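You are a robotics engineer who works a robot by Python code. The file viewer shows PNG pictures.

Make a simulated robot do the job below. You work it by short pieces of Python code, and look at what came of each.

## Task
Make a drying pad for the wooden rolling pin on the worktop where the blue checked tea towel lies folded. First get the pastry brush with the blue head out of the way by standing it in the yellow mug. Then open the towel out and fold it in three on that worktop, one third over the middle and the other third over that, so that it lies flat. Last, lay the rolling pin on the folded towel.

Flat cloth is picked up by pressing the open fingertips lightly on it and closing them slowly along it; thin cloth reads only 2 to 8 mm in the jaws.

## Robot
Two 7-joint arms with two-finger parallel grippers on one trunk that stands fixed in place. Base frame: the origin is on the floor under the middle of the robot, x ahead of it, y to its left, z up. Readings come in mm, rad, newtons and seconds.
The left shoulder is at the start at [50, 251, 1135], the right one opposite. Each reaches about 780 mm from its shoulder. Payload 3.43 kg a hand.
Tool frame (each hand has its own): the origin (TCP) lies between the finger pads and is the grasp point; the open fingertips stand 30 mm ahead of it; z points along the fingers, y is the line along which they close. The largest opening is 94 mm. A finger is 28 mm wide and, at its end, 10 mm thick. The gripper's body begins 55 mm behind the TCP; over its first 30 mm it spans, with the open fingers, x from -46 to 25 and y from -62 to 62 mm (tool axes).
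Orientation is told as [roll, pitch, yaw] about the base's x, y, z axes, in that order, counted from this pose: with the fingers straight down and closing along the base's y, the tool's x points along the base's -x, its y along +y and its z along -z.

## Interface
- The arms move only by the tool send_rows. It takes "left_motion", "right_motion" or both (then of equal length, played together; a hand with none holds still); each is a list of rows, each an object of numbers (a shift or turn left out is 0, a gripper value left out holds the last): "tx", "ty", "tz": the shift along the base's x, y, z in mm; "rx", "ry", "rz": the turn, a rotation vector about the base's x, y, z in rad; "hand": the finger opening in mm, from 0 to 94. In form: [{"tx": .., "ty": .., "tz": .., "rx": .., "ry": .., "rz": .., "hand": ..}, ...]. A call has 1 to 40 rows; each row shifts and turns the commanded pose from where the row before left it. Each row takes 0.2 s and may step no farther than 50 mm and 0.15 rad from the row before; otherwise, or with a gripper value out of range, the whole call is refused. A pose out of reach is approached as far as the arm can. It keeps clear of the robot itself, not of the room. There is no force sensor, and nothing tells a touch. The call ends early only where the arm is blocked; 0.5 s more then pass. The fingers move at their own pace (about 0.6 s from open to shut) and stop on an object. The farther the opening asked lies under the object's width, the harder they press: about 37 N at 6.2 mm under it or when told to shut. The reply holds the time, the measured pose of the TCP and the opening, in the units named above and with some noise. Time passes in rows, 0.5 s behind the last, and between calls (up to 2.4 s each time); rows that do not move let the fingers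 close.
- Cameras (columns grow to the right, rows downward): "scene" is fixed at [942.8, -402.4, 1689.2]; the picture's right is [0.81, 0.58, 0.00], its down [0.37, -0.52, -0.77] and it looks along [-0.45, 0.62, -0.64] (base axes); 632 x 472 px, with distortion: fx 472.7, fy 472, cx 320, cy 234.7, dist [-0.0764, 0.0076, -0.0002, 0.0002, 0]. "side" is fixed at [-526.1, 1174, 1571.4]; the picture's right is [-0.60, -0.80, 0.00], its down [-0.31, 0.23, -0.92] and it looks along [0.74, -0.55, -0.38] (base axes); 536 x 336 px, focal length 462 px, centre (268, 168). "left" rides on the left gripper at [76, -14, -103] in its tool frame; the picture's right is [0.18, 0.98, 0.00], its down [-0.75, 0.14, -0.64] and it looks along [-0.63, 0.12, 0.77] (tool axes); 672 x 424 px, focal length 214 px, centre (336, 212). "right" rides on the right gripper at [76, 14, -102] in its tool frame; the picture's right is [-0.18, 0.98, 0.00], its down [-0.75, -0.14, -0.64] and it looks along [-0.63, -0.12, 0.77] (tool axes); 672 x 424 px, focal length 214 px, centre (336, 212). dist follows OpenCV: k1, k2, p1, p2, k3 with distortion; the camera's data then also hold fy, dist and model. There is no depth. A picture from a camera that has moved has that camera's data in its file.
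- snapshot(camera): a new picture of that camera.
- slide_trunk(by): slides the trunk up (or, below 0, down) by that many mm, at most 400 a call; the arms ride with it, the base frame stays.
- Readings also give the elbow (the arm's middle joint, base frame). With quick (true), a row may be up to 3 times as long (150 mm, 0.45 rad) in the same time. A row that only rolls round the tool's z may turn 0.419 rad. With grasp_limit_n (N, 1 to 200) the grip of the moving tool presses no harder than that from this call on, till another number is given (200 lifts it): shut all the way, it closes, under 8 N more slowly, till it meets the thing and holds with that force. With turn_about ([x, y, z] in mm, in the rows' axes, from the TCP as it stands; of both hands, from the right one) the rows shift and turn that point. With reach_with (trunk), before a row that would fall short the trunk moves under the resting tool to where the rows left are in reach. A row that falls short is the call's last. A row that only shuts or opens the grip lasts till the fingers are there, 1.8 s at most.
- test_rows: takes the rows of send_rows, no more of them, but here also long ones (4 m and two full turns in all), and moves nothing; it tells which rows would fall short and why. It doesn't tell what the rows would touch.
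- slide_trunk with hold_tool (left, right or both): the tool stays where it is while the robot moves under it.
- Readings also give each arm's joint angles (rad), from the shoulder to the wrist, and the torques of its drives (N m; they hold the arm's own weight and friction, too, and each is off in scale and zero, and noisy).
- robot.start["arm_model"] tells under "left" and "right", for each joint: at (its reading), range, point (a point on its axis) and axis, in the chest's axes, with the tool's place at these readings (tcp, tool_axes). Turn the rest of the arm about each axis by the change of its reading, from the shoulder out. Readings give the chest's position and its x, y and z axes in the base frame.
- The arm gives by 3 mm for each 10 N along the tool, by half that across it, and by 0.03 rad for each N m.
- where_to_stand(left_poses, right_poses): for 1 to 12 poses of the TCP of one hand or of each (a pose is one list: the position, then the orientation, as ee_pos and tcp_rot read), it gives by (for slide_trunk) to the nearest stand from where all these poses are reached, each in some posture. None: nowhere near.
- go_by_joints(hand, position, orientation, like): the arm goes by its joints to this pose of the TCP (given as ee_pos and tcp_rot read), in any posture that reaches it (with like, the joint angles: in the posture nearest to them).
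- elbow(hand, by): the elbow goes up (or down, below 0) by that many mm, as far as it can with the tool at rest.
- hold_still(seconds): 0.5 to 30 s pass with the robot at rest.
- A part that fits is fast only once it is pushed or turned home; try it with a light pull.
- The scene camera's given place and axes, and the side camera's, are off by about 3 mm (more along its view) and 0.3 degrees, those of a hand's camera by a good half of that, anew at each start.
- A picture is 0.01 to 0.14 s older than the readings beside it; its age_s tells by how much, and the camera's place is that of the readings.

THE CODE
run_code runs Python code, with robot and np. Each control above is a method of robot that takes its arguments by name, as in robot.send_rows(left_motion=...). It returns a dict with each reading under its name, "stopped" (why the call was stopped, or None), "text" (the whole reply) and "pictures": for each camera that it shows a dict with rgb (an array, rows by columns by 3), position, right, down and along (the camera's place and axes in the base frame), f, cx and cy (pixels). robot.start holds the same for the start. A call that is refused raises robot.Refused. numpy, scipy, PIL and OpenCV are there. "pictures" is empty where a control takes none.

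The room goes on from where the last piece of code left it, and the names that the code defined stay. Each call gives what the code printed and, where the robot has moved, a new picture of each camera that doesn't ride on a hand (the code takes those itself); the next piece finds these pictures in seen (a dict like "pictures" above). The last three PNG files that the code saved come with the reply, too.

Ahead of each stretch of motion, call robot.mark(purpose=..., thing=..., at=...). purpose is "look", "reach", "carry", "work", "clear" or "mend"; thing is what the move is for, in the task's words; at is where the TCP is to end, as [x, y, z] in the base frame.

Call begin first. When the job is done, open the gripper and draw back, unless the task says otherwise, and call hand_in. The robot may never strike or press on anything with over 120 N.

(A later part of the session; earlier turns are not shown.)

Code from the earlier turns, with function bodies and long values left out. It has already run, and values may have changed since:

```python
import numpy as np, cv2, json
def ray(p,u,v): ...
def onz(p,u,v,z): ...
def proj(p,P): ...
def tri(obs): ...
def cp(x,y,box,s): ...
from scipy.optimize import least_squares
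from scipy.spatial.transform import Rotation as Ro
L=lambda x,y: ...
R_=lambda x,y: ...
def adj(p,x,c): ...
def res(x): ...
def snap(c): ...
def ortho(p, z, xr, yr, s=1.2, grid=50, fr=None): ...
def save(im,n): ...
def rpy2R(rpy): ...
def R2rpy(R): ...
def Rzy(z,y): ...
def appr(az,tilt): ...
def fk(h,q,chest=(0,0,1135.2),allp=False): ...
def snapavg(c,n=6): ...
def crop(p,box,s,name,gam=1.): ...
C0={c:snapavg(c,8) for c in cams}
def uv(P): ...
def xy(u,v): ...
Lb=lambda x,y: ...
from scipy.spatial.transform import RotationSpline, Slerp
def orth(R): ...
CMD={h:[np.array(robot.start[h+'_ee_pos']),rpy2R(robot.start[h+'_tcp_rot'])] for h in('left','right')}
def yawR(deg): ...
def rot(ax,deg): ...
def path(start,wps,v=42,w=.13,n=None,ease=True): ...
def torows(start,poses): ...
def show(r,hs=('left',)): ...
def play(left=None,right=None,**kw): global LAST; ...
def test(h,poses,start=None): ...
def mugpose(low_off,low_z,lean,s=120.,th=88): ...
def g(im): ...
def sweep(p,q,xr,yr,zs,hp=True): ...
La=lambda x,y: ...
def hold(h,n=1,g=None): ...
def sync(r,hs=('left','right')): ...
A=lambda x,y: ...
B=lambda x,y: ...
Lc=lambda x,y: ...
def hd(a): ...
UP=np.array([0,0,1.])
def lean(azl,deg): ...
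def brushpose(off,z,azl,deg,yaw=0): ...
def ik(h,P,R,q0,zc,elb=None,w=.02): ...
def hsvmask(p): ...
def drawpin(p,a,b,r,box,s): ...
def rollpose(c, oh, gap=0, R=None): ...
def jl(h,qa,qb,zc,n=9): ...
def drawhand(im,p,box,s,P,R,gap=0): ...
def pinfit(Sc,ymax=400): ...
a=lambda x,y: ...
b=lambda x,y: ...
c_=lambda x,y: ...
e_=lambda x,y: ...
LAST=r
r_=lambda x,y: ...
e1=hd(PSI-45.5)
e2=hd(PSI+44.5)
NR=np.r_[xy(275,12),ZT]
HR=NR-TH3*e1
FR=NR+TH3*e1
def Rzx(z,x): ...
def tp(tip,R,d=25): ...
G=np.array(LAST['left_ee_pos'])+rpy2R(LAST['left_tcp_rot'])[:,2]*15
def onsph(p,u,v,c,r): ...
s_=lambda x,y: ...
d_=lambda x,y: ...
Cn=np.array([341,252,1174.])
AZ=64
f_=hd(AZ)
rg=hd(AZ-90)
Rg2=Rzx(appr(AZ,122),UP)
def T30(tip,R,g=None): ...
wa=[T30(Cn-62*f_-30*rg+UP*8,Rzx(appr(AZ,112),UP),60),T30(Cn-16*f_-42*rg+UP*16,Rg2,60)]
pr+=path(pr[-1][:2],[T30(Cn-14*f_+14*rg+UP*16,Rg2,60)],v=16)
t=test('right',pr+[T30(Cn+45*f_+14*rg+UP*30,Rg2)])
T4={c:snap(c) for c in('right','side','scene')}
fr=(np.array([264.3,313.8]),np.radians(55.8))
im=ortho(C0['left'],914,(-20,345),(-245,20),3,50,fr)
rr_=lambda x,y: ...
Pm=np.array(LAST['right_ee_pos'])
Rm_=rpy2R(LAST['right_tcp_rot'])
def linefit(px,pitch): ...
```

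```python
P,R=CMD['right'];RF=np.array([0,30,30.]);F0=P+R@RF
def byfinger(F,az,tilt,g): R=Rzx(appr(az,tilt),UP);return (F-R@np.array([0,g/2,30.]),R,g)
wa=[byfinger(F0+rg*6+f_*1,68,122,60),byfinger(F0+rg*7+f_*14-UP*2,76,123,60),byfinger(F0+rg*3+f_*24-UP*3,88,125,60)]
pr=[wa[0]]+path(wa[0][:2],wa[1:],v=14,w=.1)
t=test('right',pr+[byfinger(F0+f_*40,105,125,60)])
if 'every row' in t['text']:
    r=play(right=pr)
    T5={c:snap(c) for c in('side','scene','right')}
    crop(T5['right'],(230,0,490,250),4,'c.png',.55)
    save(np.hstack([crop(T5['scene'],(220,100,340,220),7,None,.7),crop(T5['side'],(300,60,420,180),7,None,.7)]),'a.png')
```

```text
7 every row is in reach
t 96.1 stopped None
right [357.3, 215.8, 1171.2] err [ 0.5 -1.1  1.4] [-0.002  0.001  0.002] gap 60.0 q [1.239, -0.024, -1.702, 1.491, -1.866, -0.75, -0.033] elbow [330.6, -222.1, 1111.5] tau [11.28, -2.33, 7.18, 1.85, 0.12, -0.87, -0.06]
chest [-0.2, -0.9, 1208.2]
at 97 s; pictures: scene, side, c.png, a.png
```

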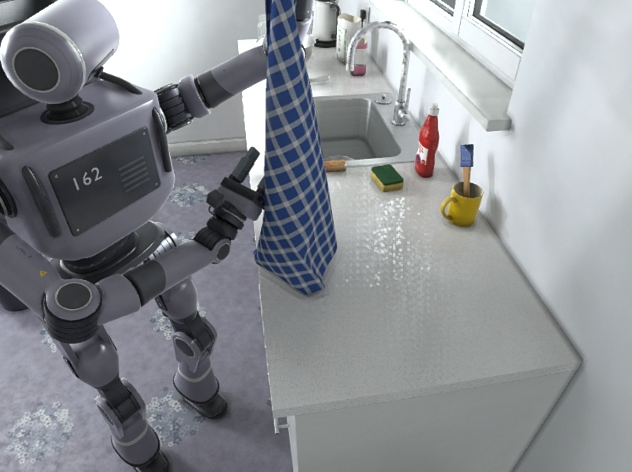

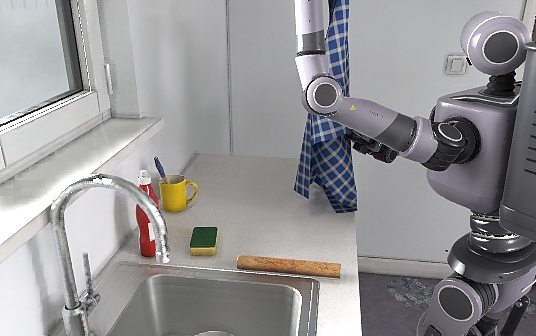

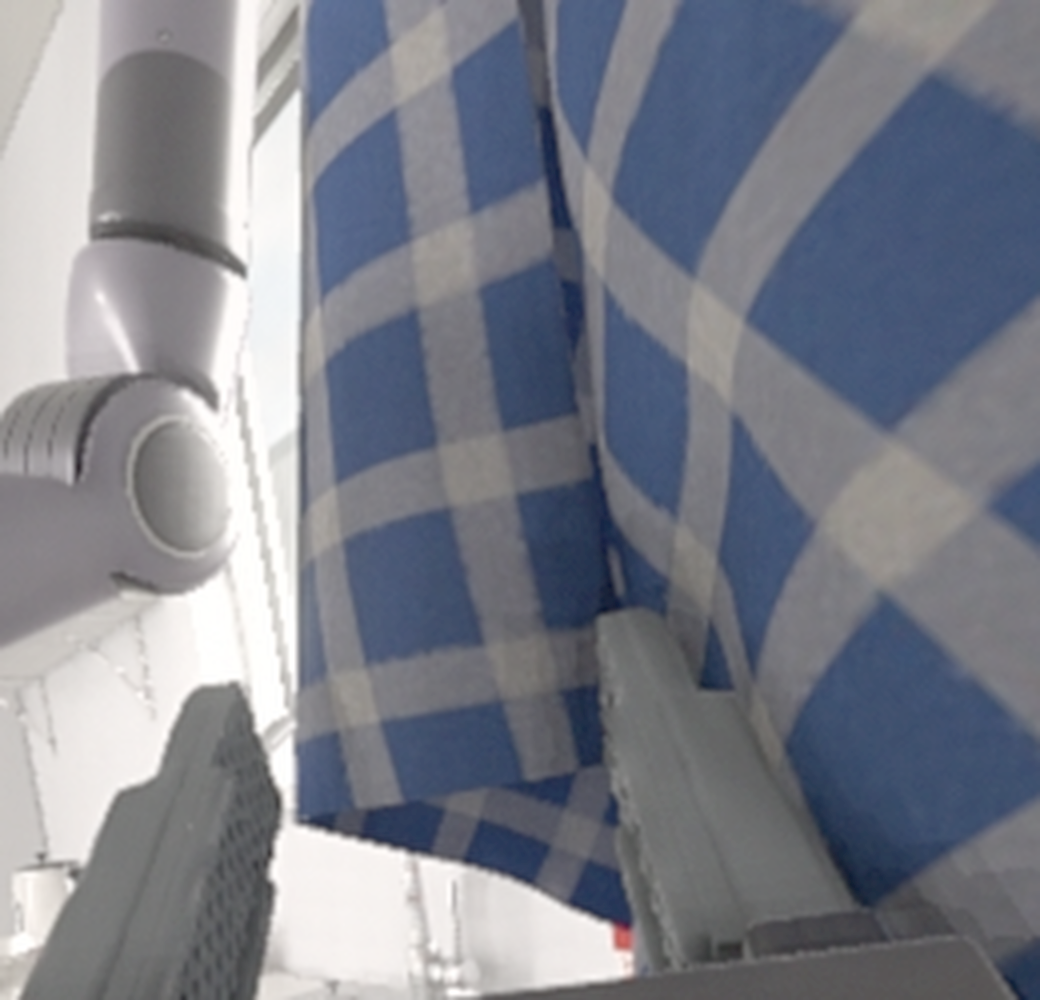

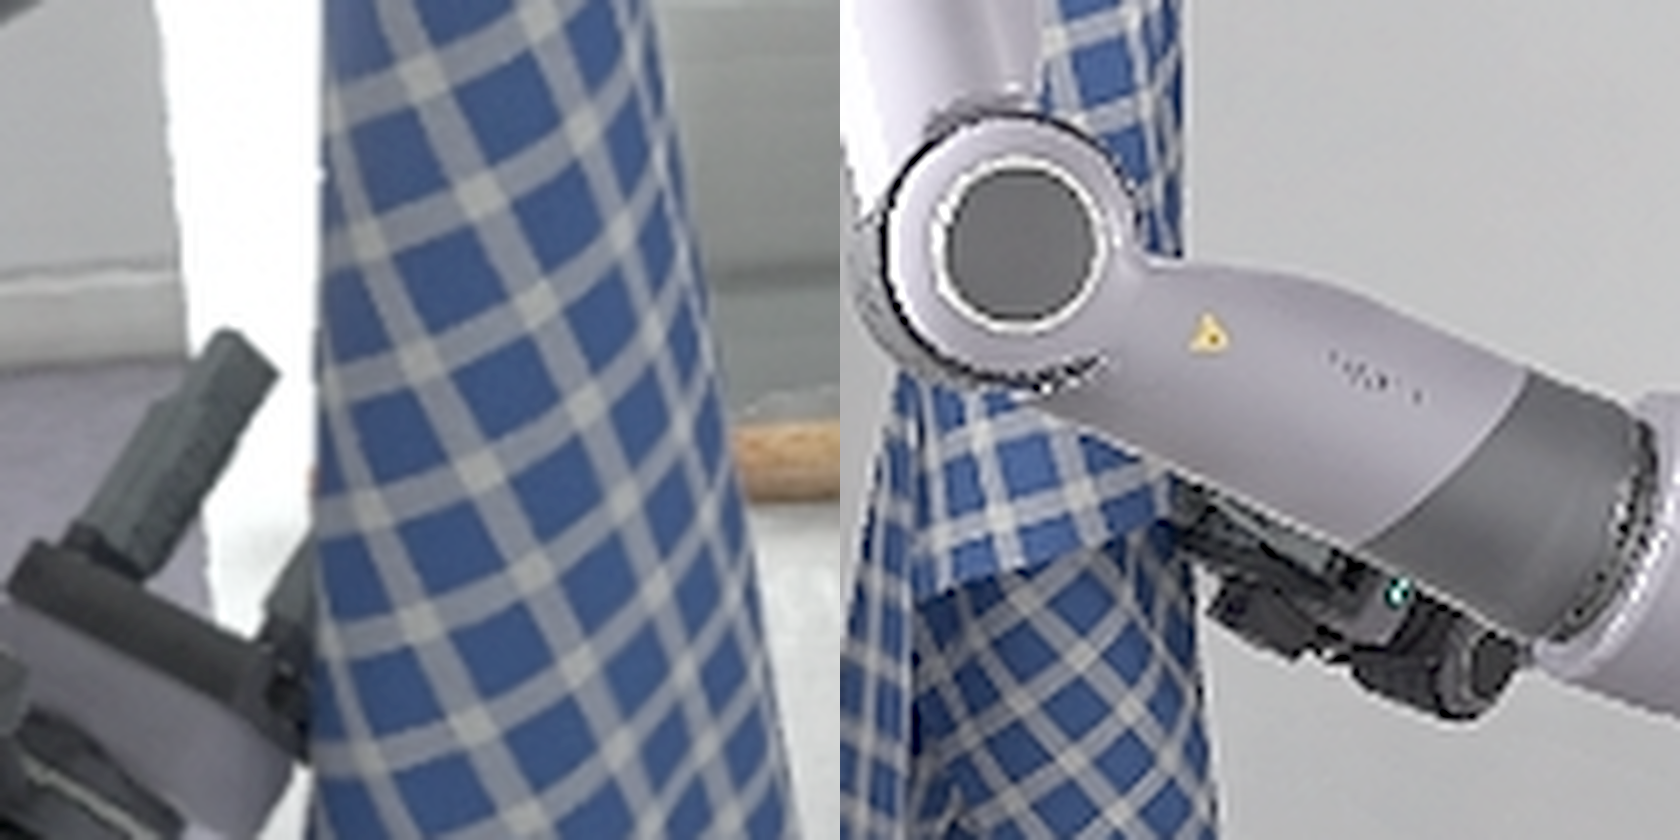

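```python
T5={c:snap(c) for c in('side','scene','right')}
crop(T5['right'],(280,30,430,250),5,'c.png',.55)
Pm=np.array(LAST['right_ee_pos']);Rm_=rpy2R(LAST['right_tcp_rot'])
old=T5['right']
save(np.hstack([crop(T5['scene'],(230,0,360,310),3,None,.7)[:690],crop(T5['side'],(275,0,385,230),3,None,.7)]),'a.png')
```

```text
at 98 s; pictures: c.png, a.png
```

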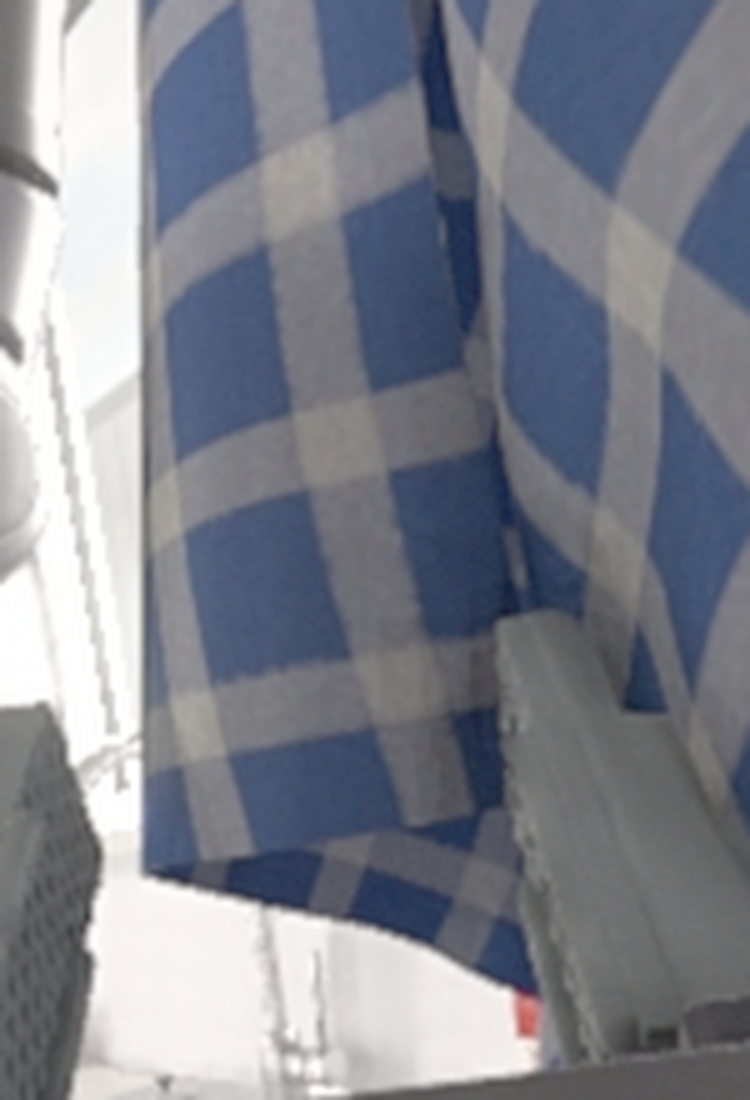

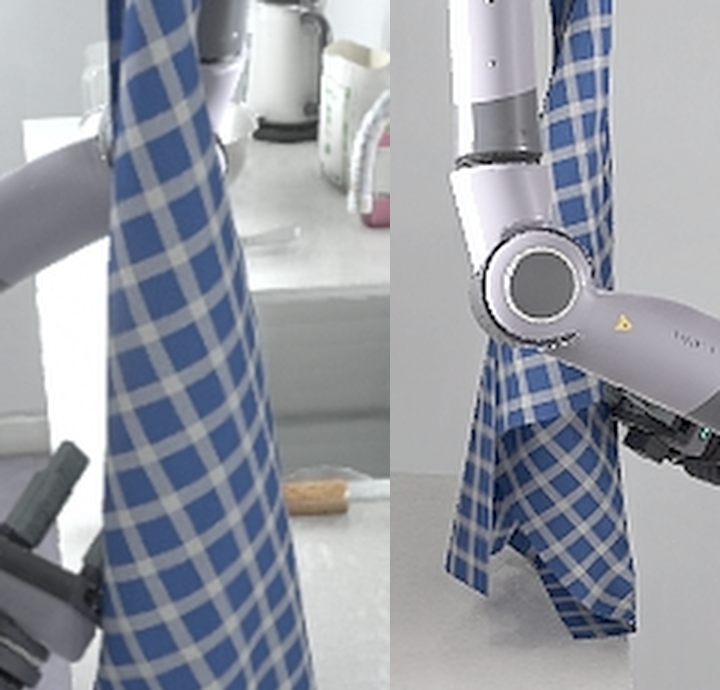

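```python
rr_=lambda x,y:(T5['right'],*cp(x,y,(280,30),5))
for px in([(402,688),(342,442),(297,185)],[(196,728),(160,505),(150,283)]):
    X,d,c=linefit(px,34);print(X.round(),d.round(2),round(c,2),'tool',(Rm_.T@(X-Pm)).round(),(Rm_.T@d).round(2),round(np.linalg.norm(X-G)))
# depth from the known distance to the held corner
for q,cl in(((402,688),(26,429)),((342,442),(26,395)),((196,728),(60,429)),((478,408),(0,395)),((437,818),(26,452))):
    for slack in(20,26):
        Xs,_=onsph(*rr_(*q),G,np.hypot(*cl)-slack);print(q,slack,[(Rm_.T@(X-Pm)).round().tolist() for X in Xs][0],Xs[0],end=' | ')
    print()
```

```text
[ 374.  235. 1193.] [-0.06  0.03  1.  ] 0.43 tool [ 6. 16. 29.] [ 0.81 -0.06  0.59] 400
[ 344.  242. 1193.] [0.03 0.15 0.99] 1.22 tool [  3. -14.  34.] [0.72 0.03 0.69] 405
(402, 688) 20 [26.0, 15.0, -8.0] [ 372.  194. 1188.] | (402, 688) 26 [15.0, 17.0, 14.0] [ 374.  218. 1191.] | 
(342, 442) 20 [40.0, 14.0, 28.0] [ 371.  216. 1220.] | (342, 442) 26 [35.0, 13.0, 42.0] [ 371.  230. 1224.] | 
(196, 728) 20 [26.0, -6.0, -8.0] [ 351.  194. 1188.] | (196, 728) 26 [12.0, -11.0, 18.0] [ 347.  224. 1191.] | 
(478, 408) 20 [41.0, 29.0, 25.0] [ 386.  212. 1219.] | (478, 408) 26 [37.0, 30.0, 39.0] [ 388.  225. 1224.] | 
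(437, 818) 20 [44.0, 15.0, -55.0] [ 370.  145. 1176.] | (437, 818) 26 [30.0, 16.0, -34.0] [ 372.  170. 1176.] |
at 98 s; pictures: none, as the robot has not moved
```

```python
AZ=84;f_=hd(AZ);rg=hd(AZ-90)
Cb=np.array([378,231,1173.])   # lower edge, 15 mm from the corner
Rb=Rzx(appr(AZ,148),-rg)
grasp=T30(Cb+f_*5+UP*21,Rb,52);preg=T30(Cb+f_*5+UP*21-Rb[:,2]*50,Rb,52)
pr=path(CMD['right'],[preg],v=30,w=.13)
test('right',pr+[grasp])
for roll in(0,45,70,90,120):
    c,s=np.cos(np.radians(roll)),np.sin(np.radians(roll))
    cam=-e1*c-UP*s
    seq=[preg,grasp,tp([330,130,1350],Rzx(appr(85,120),-e1*np.cos(np.radians(roll/2))-UP*np.sin(np.radians(roll/2)))),tp(HR+UP*680,Rzx(appr(78,95),cam)),
     tp(FR+UP*330,Rzx(appr(60,90),cam)),tp(FR+UP*220,Rzx(appr(60,90),cam)),tp(NR+UP*25,Rzx(appr(65,75),cam))]
    print(roll,end=' ');test('right',seq)
```

```text
16 every row is in reach
0 7 right hand would fall short: row 4, 5 (row 4: the arm would meet the robot's body; short by 184.0 mm and 0.297 rad; another posture of the arm reaches the last pose; with reach_with the robot looks for a place from which the rows are in reach)
45 7 right hand would fall short: row 4, 5, 6, 7 (row 4: the arm would meet the robot's body; short by 137.0 mm and 0.314 rad; another posture of the arm reaches the last pose; with reach_with the robot looks for a place from which the rows are in reach)
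70 7 right hand would fall short: row 4, 5, 6, 7 (row 4: the arm would meet the robot's body; short by 99.0 mm and 0.279 rad; another posture of the arm reaches the last pose; with reach_with the robot looks for a place from which the rows are in reach)
90 7 right hand would fall short: row 4 (row 4: the arm would meet the robot's body; short by 93.0 mm and 0.332 rad; another posture of the arm reaches the last pose; with reach_with the robot looks for a place from which the rows are in reach)
120 7 right hand would fall short: row 7 (row 7: joint 5, 7 at its end (1 is at the shoulder); short by 26.0 mm and 0.017 rad; another posture of the arm reaches the last pose; with reach_with the robot looks for a place from which the rows are in reach)
at 98 s; pictures: scene, side
```

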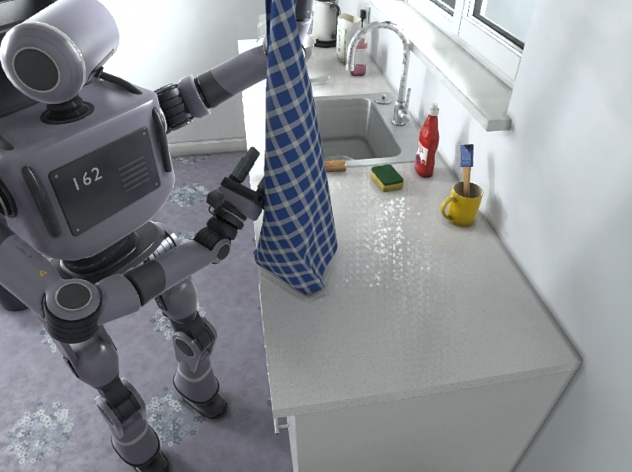

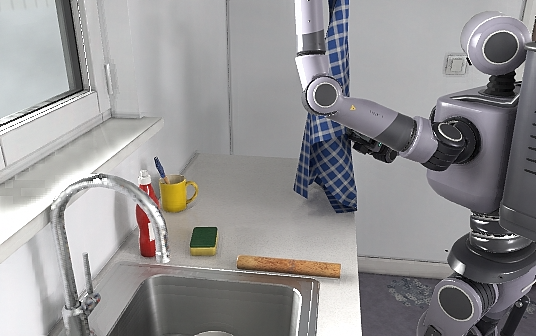

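```python
robot.mark(purpose='reach',thing='blue checked tea towel, the second corner of the held edge',at=[float(a) for a in grasp[0].round()])
P,R=CMD['right'];Rm=Slerp([0,1],Ro.from_matrix([R,Rb]))
w1=T30(P+R[:,2]*30+np.array([8,-26,-22]),Rm(.3).as_matrix(),56)
pr=path(CMD['right'],[w1,preg],v=30,w=.135)
t=test('right',pr+[grasp])
if 'every row' in t['text']:
    r=play(right=pr)
    T6={c:snap(c) for c in('side','scene','right')}
    crop(T6['right'],(130,0,560,270),3,'c.png',.55)
    save(np.hstack([crop(T6['scene'],(220,100,340,220),7,None,.7),crop(T6['side'],(300,60,420,180),7,None,.7)]),'a.png')
```

```text
15 every row is in reach
t 100.8 stopped None
right [374.3, 192.5, 1125.7] err [ 0.2 -1.3 -0.5] [ 0.001 -0.002  0.001] gap 52.2 q [0.916, -0.192, -1.576, 1.063, -2.281, -1.215, -1.419] elbow [278.7, -176.6, 1031.7] tau [10.18, -4.9, 5.11, 3.03, 0.1, -0.64, -0.05]
chest [-0.3, -0.9, 1207.8]
at 101 s; pictures: scene, side, c.png, a.png
```

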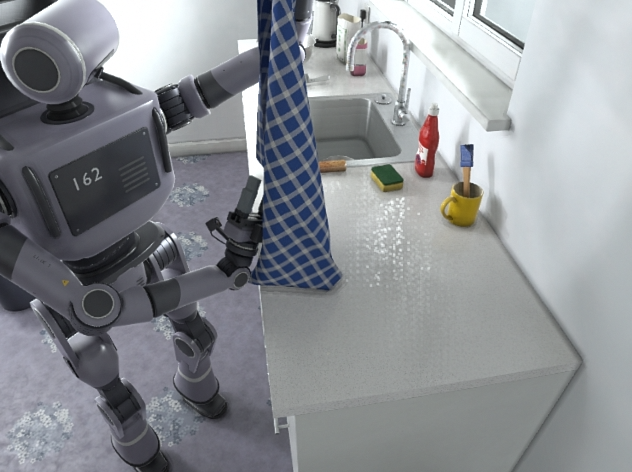

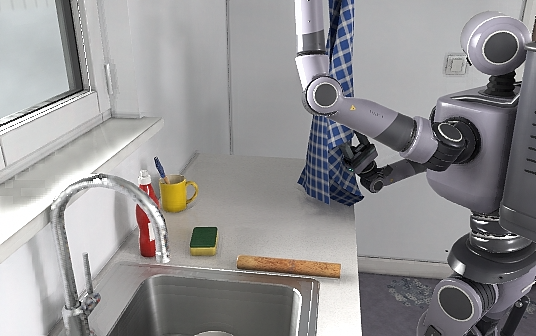

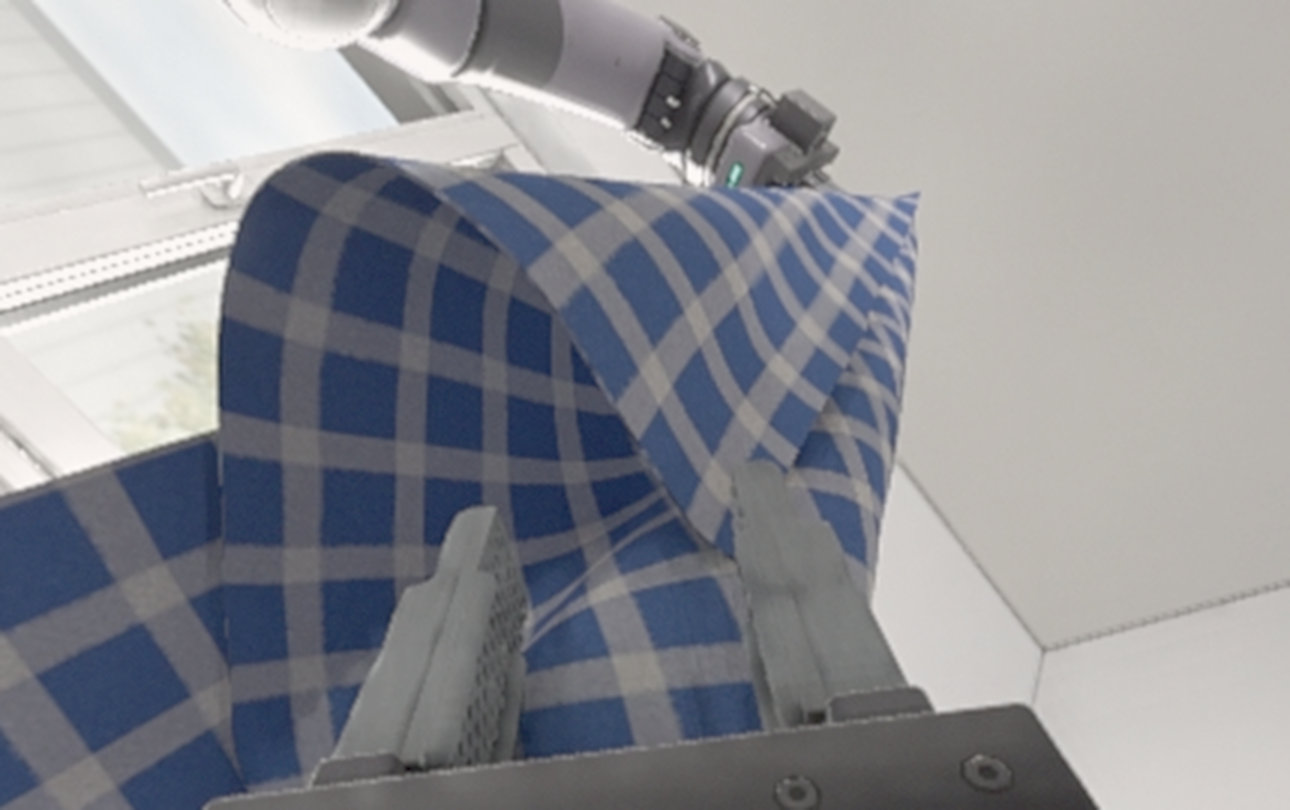

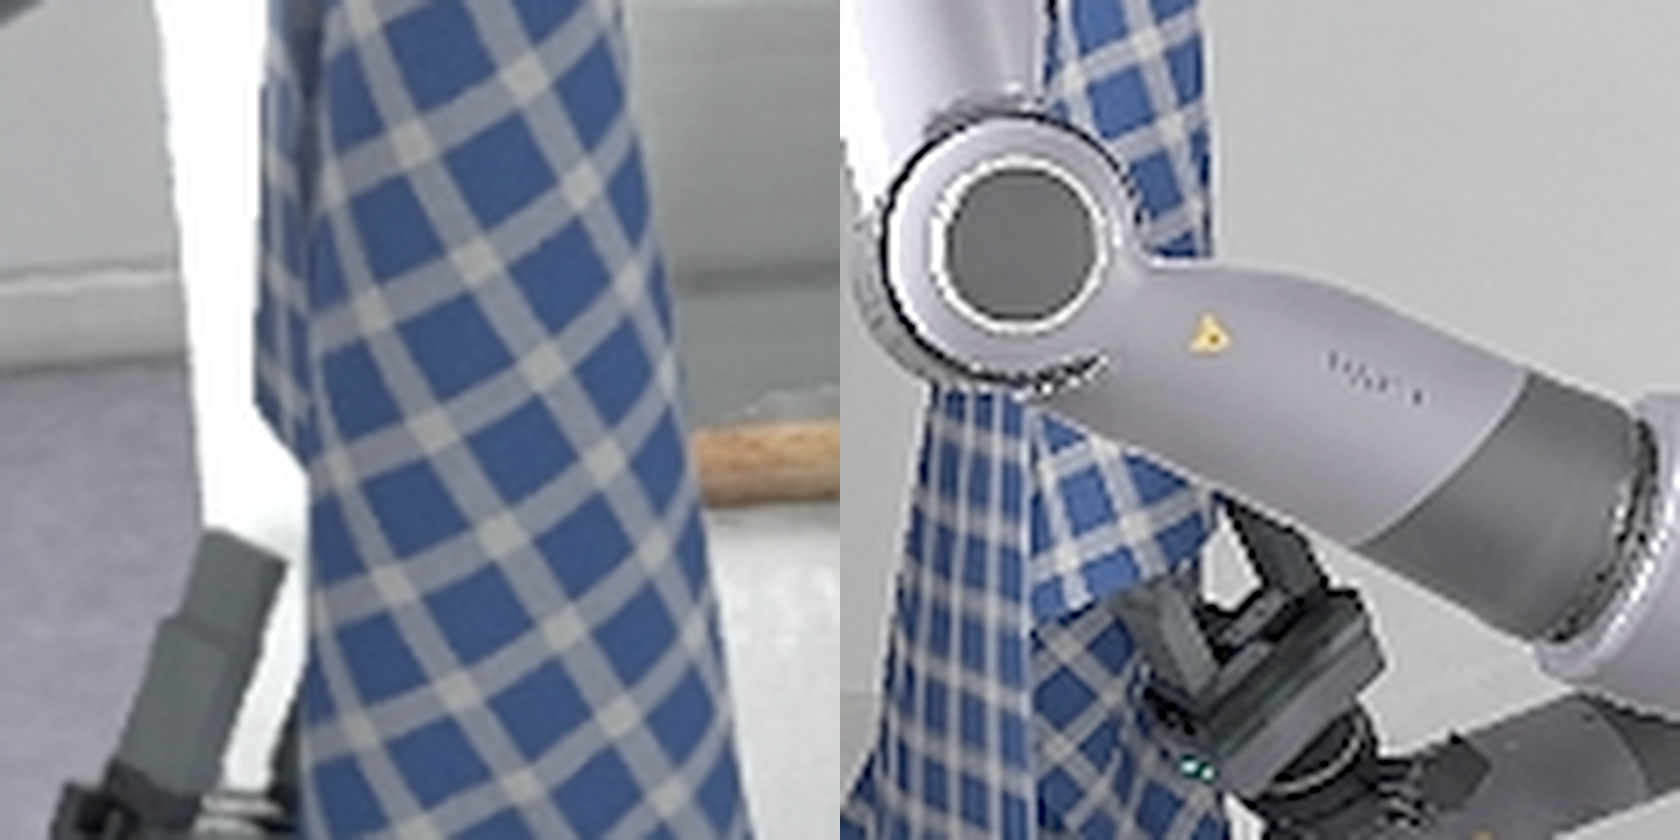

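```python
T6={c:snap(c) for c in('side','scene','right')}
crop(T6['right'],(270,50,440,230),6,'c.png',.55)
```

```text
at 101 s; pictures: c.png
```

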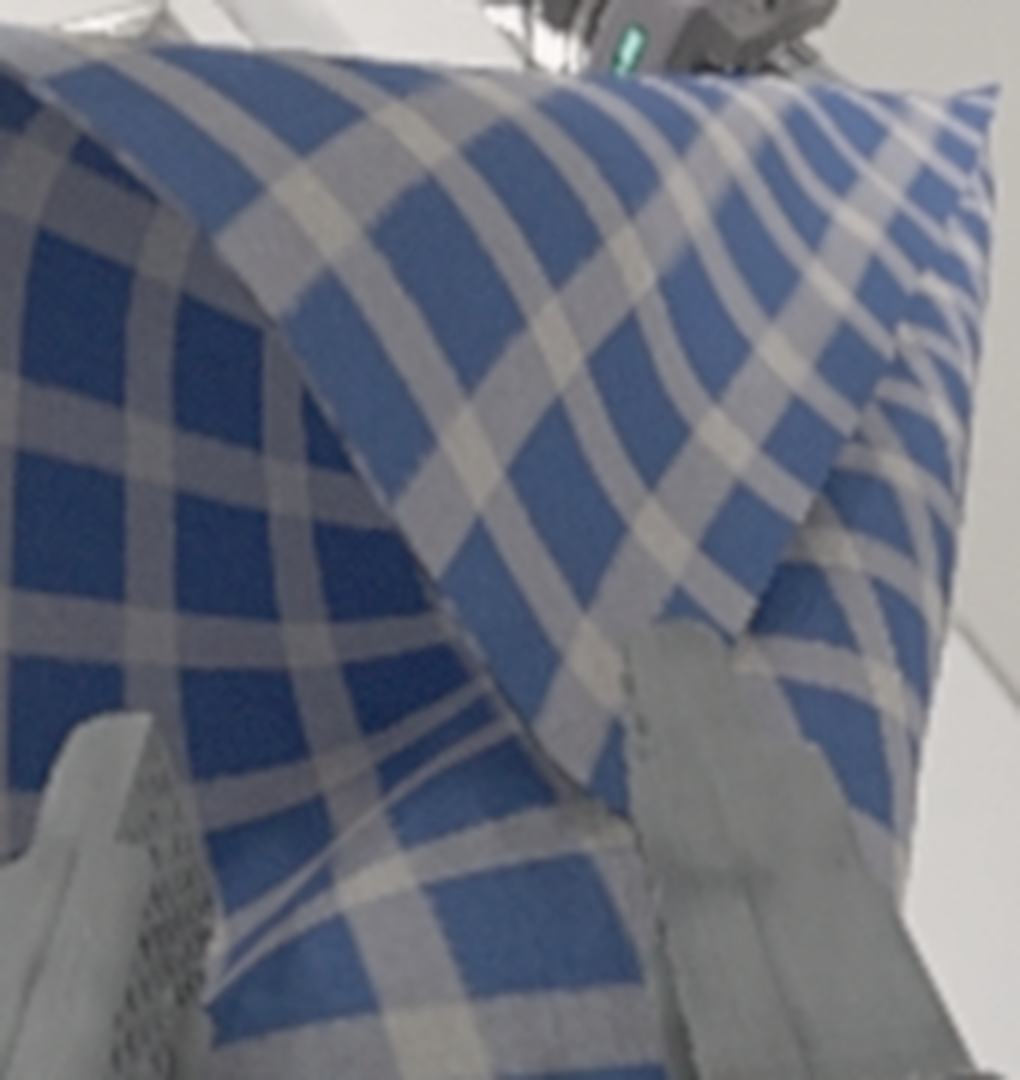

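```python
rr_=lambda x,y:(T6['right'],*cp(x,y,(270,50),6))
Pm=np.array(LAST['right_ee_pos']);Rm_=rpy2R(LAST['right_tcp_rot'])
grid={(0,0):(599,662),(0,1):(662,538),(0,2):(724,438),(0,3):(786,358),(0,4):(826,290),(1,0):(472,457),(1,1):(556,343),(1,2):(626,256),(1,3):(686,195),(2,0):(313,207),(2,1):(421,131)}
def gridfit(grid,f,pitch=34,d0=190):
    ks=list(grid);rays=[ray(*f(*grid[k])) for k in ks]
    def X(t): return {k:rays[i][0]+rays[i][1]*t[i] for i,k in enumerate(ks)}
    def fn(t):
        Q=X(t);r=[]
        for (i,j) in ks:
            for di,dj,w in((1,0,1),(0,1,1),(1,1,.7),(1,-1,.7),(0,2,.4),(2,0,.2)):
                if (i+di,j+dj) in Q: r.append(w*(np.linalg.norm(Q[i,j]-Q[i+di,j+dj])-pitch*np.hypot(di,dj)))
        return r
    s=least_squares(fn,[d0+28*k[1] for k in ks]);return X(s.x),s.cost
Q,cst=gridfit(grid,rr_);print(cst)
for k in Q:print(k,Q[k].round(),(Rm_.T@(Q[k]-Pm)).round(),round(np.linalg.norm(Q[k]-G)))
ea=(Q[0,1]-Q[0,0])/34;eb=(Q[1,0]-Q[0,0])/34
Cn=Q[0,0]-20.5*ea-19.5*eb;print('corner',Cn.round(1),(Rm_.T@(Cn-Pm)).round(1),'ea',ea.round(2),(Rm_.T@ea).round(2),'eb',eb.round(2),(Rm_.T@eb).round(2))
print((proj(T6['right'],[Cn,Q[0,0]-20.5*ea,Q[1,0]-20.5*ea])-[270,50]+.5)*6)
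```

```text
1.4369486277319208
(0, 0) [ 386.  204. 1201.] [-10.  29.  71.] 394
(0, 1) [ 382.  209. 1235.] [ -6.  43. 102.] 361
(0, 2) [ 379.  212. 1268.] [ -3.  58. 131.] 328
(0, 3) [ 377.  213. 1302.] [ -1.  76. 160.] 295
(0, 4) [ 374.  217. 1336.] [  2.  91. 191.] 262
(1, 0) [ 356.  221. 1196.] [21. 15. 74.] 400
(1, 1) [ 353.  225. 1230.] [ 24.  30. 105.] 367
(1, 2) [ 350.  230. 1264.] [ 27.  44. 136.] 334
(1, 3) [ 349.  233. 1298.] [ 29.  59. 166.] 301
(2, 0) [ 327.  239. 1192.] [52.  0. 78.] 409
(2, 1) [ 326.  243. 1226.] [ 54.  14. 109.] 376
corner [ 404.6  192.  1183.7] [-30.3  28.4  50.6] ea [-0.1   0.14  0.98] [0.11 0.41 0.9 ] eb [-0.86  0.49 -0.14] [ 0.91 -0.41  0.09]
[[624.68819837 856.00225921]
 [554.6418701  750.69249407]
 [413.83458934 538.99857614]]
at 101 s; pictures: none, as the robot has not moved
```

```python
P,R=CMD['right'];R2=R@rot([0,0,1],-14)
Cb=np.array([403.5,193,1183])+eb*17
g1=(Cb-R2@np.array([0,-5,40.]),R@rot([0,0,1],-9),52);g2=(Cb-R2@np.array([0,-4,8.]),R2,52)
pr=path(CMD['right'],[g1,g2],v=20,w=.1)
t=test('right',pr)
if 'every row' in t['text']:
    r=play(right=pr)
    T7={c:snap(c) for c in('side','scene','right')}
    crop(T7['right'],(240,50,440,260),5,'c.png',.55)
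    save(np.hstack([crop(T7['scene'],(220,100,340,220),7,None,.7),crop(T7['side'],(300,60,420,180),7,None,.7)]),'a.png')
```

```text
5 every row is in reach
t 102.6 stopped None
right [385.1, 192.4, 1177.0] err [-2.  -1.5  1.1] [-0.002 -0.001 -0.   ] gap 52.2 q [0.97, -0.168, -1.478, 1.169, -2.274, -1.079, -1.658] elbow [291.5, -182.8, 1044.3] tau [10.64, -4.22, 5.49, 3.31, 0.19, -0.55, -0.02]
chest [-0.3, -0.8, 1207.8]
at 104 s; pictures: scene, side, c.png, a.png
```

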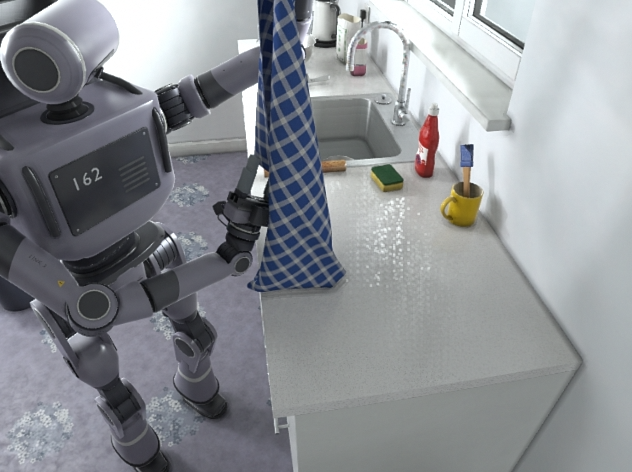

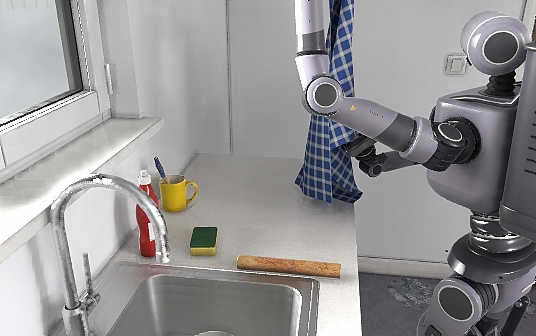

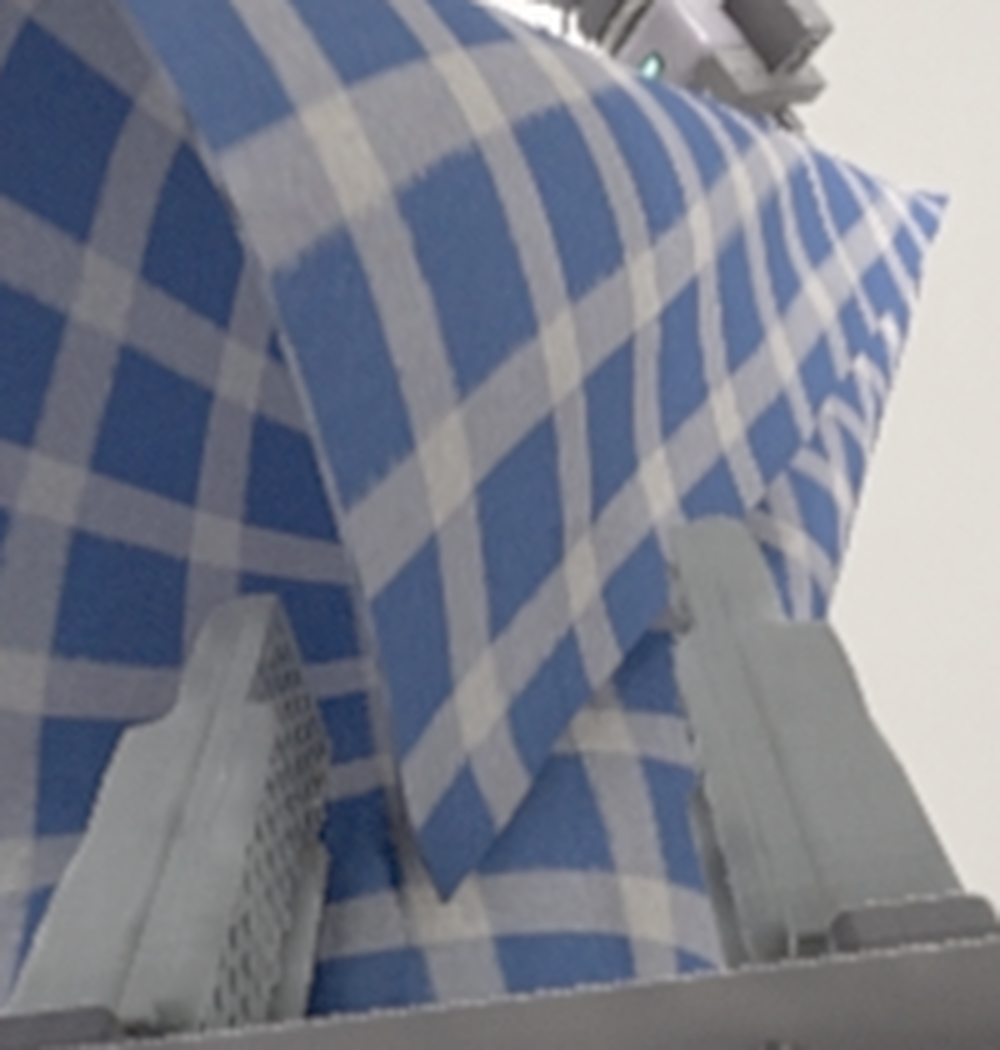

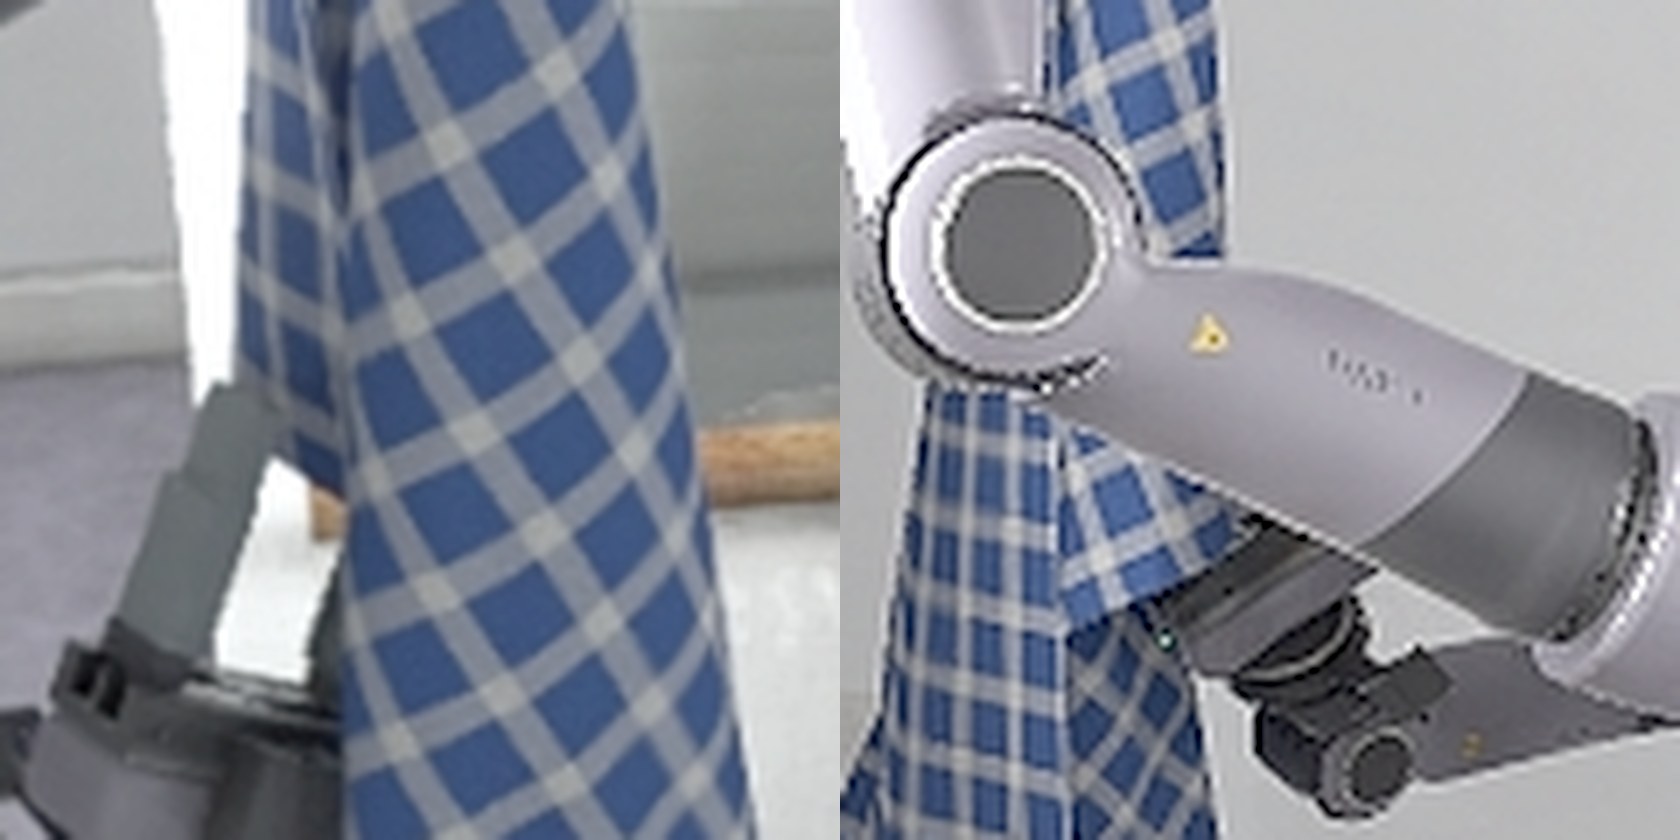

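```python
rr_=lambda x,y:(T7['right'],*cp(x,y,(240,50),5))
Pm=np.array(LAST['right_ee_pos']);Rm_=rpy2R(LAST['right_tcp_rot'])
grid={(0,0):(480,708),(0,1):(583,578),(0,2):(657,483),(0,3):(725,415),(1,0):(447,470),(1,1):(562,355),(1,2):(645,285),(2,0):(342,152),(2,1):(468,100)}
Q,cst=gridfit(grid,rr_,d0=160);print(cst)
for k in Q:print(k,Q[k].round(),(Rm_.T@(Q[k]-Pm)).round(),round(np.linalg.norm(Q[k]-G)))
ea=(Q[0,1]-Q[0,0])/34;eb=(Q[1,0]-Q[0,0])/34
Cn=Q[0,0]-20*ea-18*eb;print('corner',Cn.round(1),(Rm_.T@(Cn-Pm)).round(1),(Rm_.T@ea).round(2),(Rm_.T@eb).round(2),(proj(T7['right'],[Cn])-[240,50]+.5)*5)
```

```text
4.020467885801825
(0, 0) [ 391.  204. 1196.] [-5. -1. 23.] 399
(0, 1) [ 386.  207. 1230.] [-3. 16. 53.] 365
(0, 2) [ 382.  211. 1264.] [-3. 31. 83.] 332
(0, 3) [ 380.  212. 1298.] [ -5.  48. 113.] 299
(1, 0) [ 358.  212. 1193.] [30.  1. 22.] 405
(1, 1) [ 353.  216. 1227.] [31. 17. 53.] 372
(1, 2) [ 351.  220. 1260.] [30. 32. 83.] 339
(2, 0) [ 327.  227. 1188.] [64. -2. 24.] 414
(2, 1) [ 326.  233. 1221.] [62. 10. 56.] 381
corner [ 411.8  197.7 1178.1] [-23.7 -12.4   5.2] [0.04 0.5  0.88] [ 1.02  0.07 -0.01] [[426.51428855 902.54040056]]
at 104 s; pictures: none, as the robot has not moved
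```

```python
P,R=CMD['right']
Pn=P+R@np.array([-7,-3,0.])
r=play(right=[(P+R@np.array([-4,-2,0.]),R,30),(Pn,R,0),(Pn,R,0)])
T8={c:snap(c) for c in('side','scene','right')}
crop(T8['right'],(240,50,440,260),5,'c.png',.55)
save(np.hstack([crop(T8['scene'],(220,100,340,220),7,None,.7),crop(T8['side'],(300,60,420,180),7,None,.7)]),'a.png')
```

```text
t 105.1 stopped None
right [395.0, 193.8, 1177.1] err [ 0.3 -0.3  1.8] [-0.003 -0.001  0.002] gap 1.8 q [0.983, -0.175, -1.477, 1.134, -2.276, -1.091, -1.63] elbow [289.7, -179.9, 1048.6] tau [11.44, -4.71, 5.51, 3.12, 0.17, -0.51, -0.04]
chest [-0.2, -0.9, 1207.8]
at 106 s; pictures: scene, side, c.png, a.png
```

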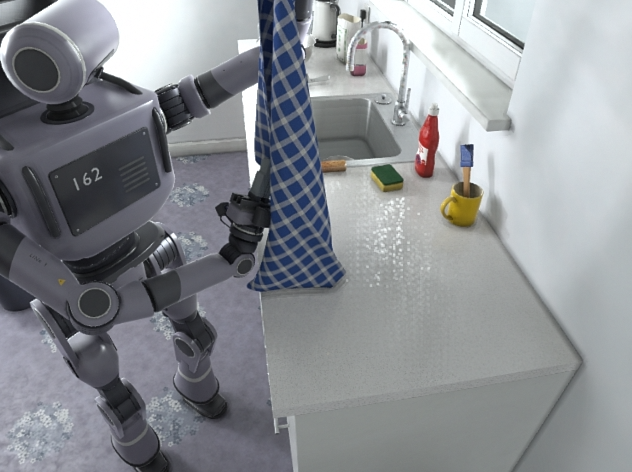

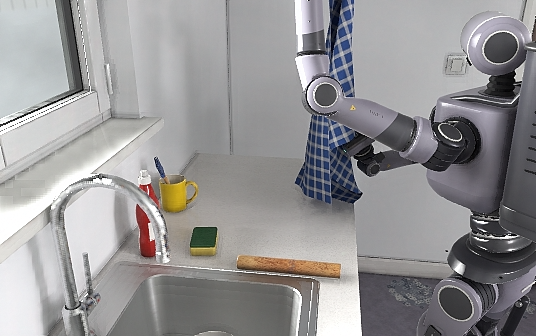

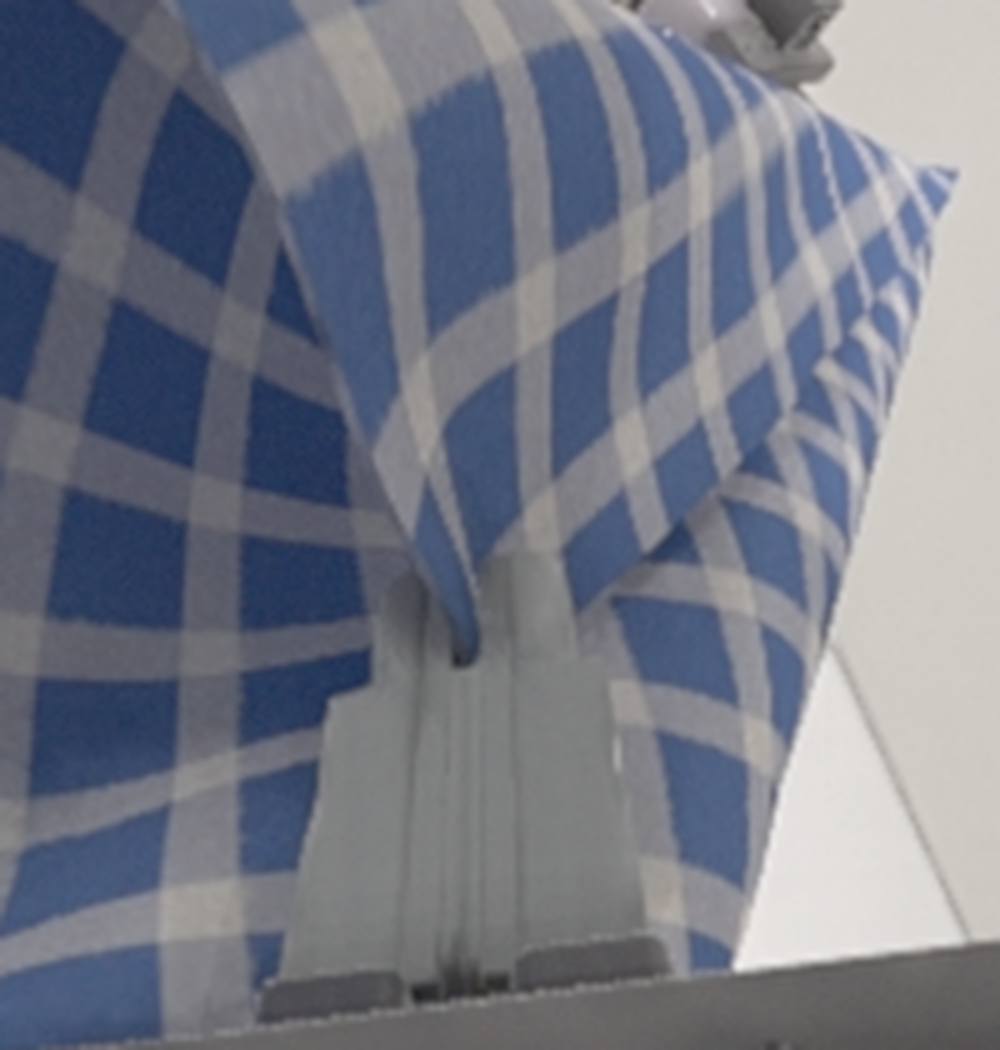

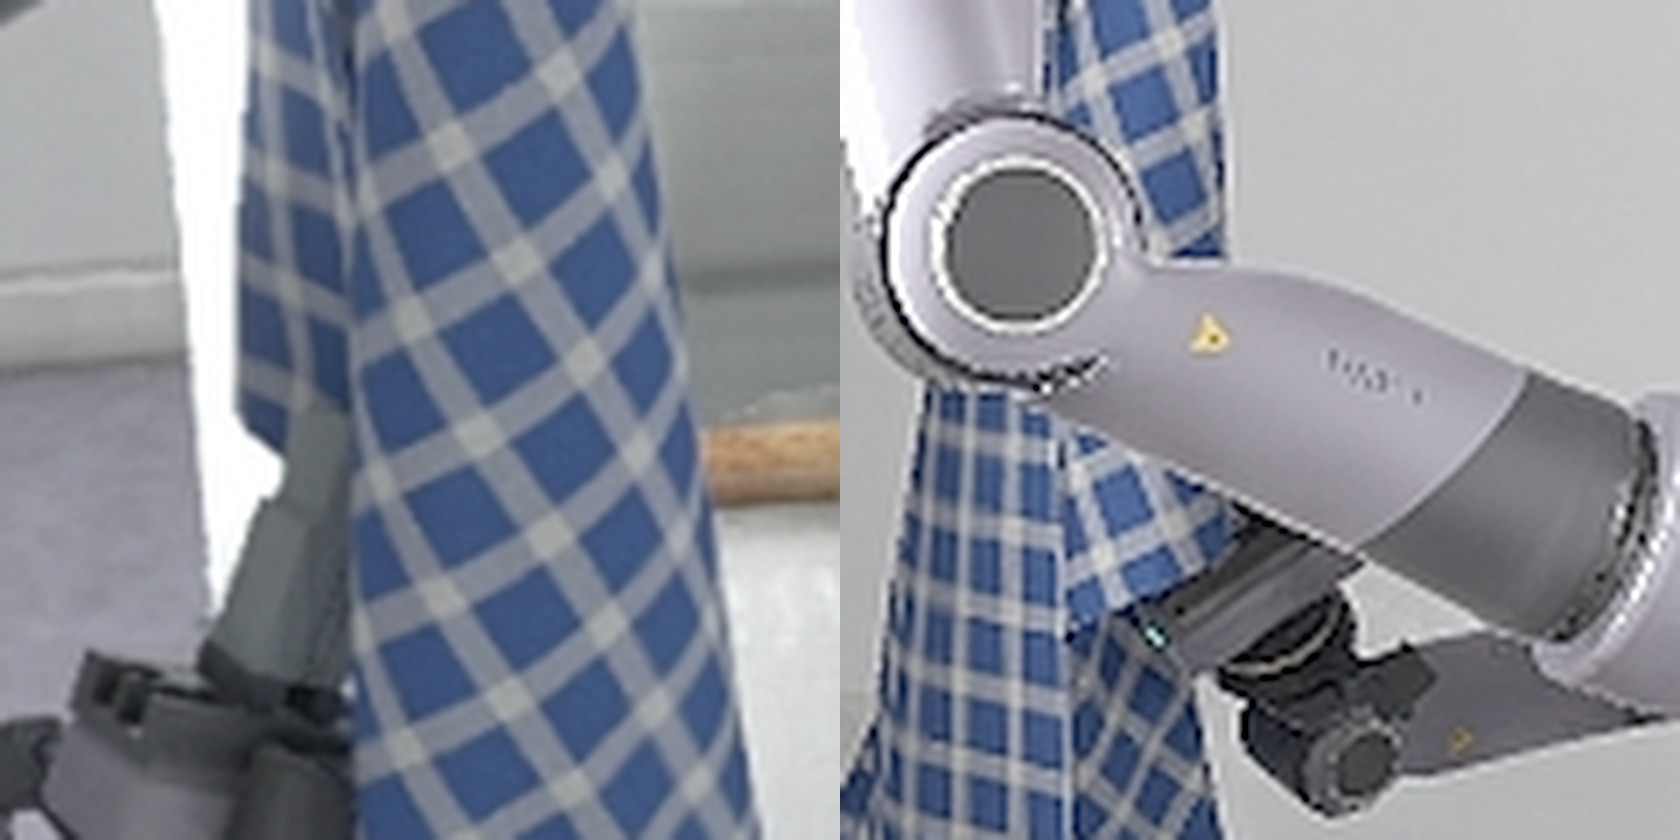

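```python
def tipof(h): return CMD[h][0]+CMD[h][1][:,2]*30
def camdir(roll): return -e1*np.cos(np.radians(roll))-UP*np.sin(np.radians(roll))
def smooth(n,k):
    v=np.minimum(np.minimum((np.arange(n)+.5)/k,(n-.5-np.arange(n))/k),1);return np.cumsum(v)/v.sum()
SP=406.
def tips(s,h,sp=SP,base=None):
    # s: along the towel from the planned hem line; h: height over the worktop
    c=(HR if base is None else base)+e1*s+e2*(452/2+8.5)+UP*h
    return c+e2*sp/2,c-e2*sp/2
L0,R0_=tipof('left'),tipof('right');L1_,R1_=tips(-15,682,400)
RLh=Rzy(appr(10,92),UP);RRh=Rzx(appr(88,92),camdir(120))
sl=Slerp([0,1],Ro.from_matrix([CMD['left'][1],RLh]));sr=Slerp([0,1],Ro.from_matrix([CMD['right'][1],RRh]))
d0_,d1_=R0_-L0,R1_-L1_;om=np.arccos(d0_@d1_/np.linalg.norm(d0_)/np.linalg.norm(d1_))
pl=[];pr=[]
for t_ in smooth(28,7):
    Lt=L0+(L1_-L0)*t_+e1*35*np.sin(np.pi*t_);d=(np.sin((1-t_)*om)*d0_+np.sin(t_*om)*d1_)/np.sin(om)*(1-.04*np.sin(np.pi*t_))
    pl.append(T30(Lt,sl(t_).as_matrix()));pr.append(T30(Lt+d,sr(t_).as_matrix()))
def test2(pl,pr,st=None):
    a=torows(CMD['left'],pl);b=torows(CMD['right'],pr)
    mx=lambda R_,ks:round(max(np.linalg.norm([x[k] for k in ks]) for x in R_),3)
    r=robot.test_rows(left_motion=a,right_motion=b);print(len(a),mx(a+b,('tx','ty','tz')),mx(a+b,('rx','ry','rz')),r['text']);return r
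print(L1_.round(),R1_.round(),np.degrees((Ro.from_matrix(RRh@CMD['right'][1].T)).magnitude()))
def lay(s,h,laz,lt,raz,rt,roll,sp=SP):
    a,b=tips(s,h,sp);return T30(a,Rzy(appr(laz,lt),UP)),T30(b,Rzx(appr(raz,rt),camdir(roll)))
seq=[lay(200,480,10,88,78,90,120),lay(440,260,10,80,60,90,120),lay(450,190,10,75,60,88,120),lay(340,150,5,60,62,80,110),lay(235,22,0,45,65,72,100)]
test2(pl+[a for a,b in seq],pr+[b for a,b in seq])
```

```text
[ 302.  595. 1591.] [ 216.  204. 1591.] 113.69508249363051
33 323.079 0.315 every row is in reach
at 106 s; pictures: scene, side
```

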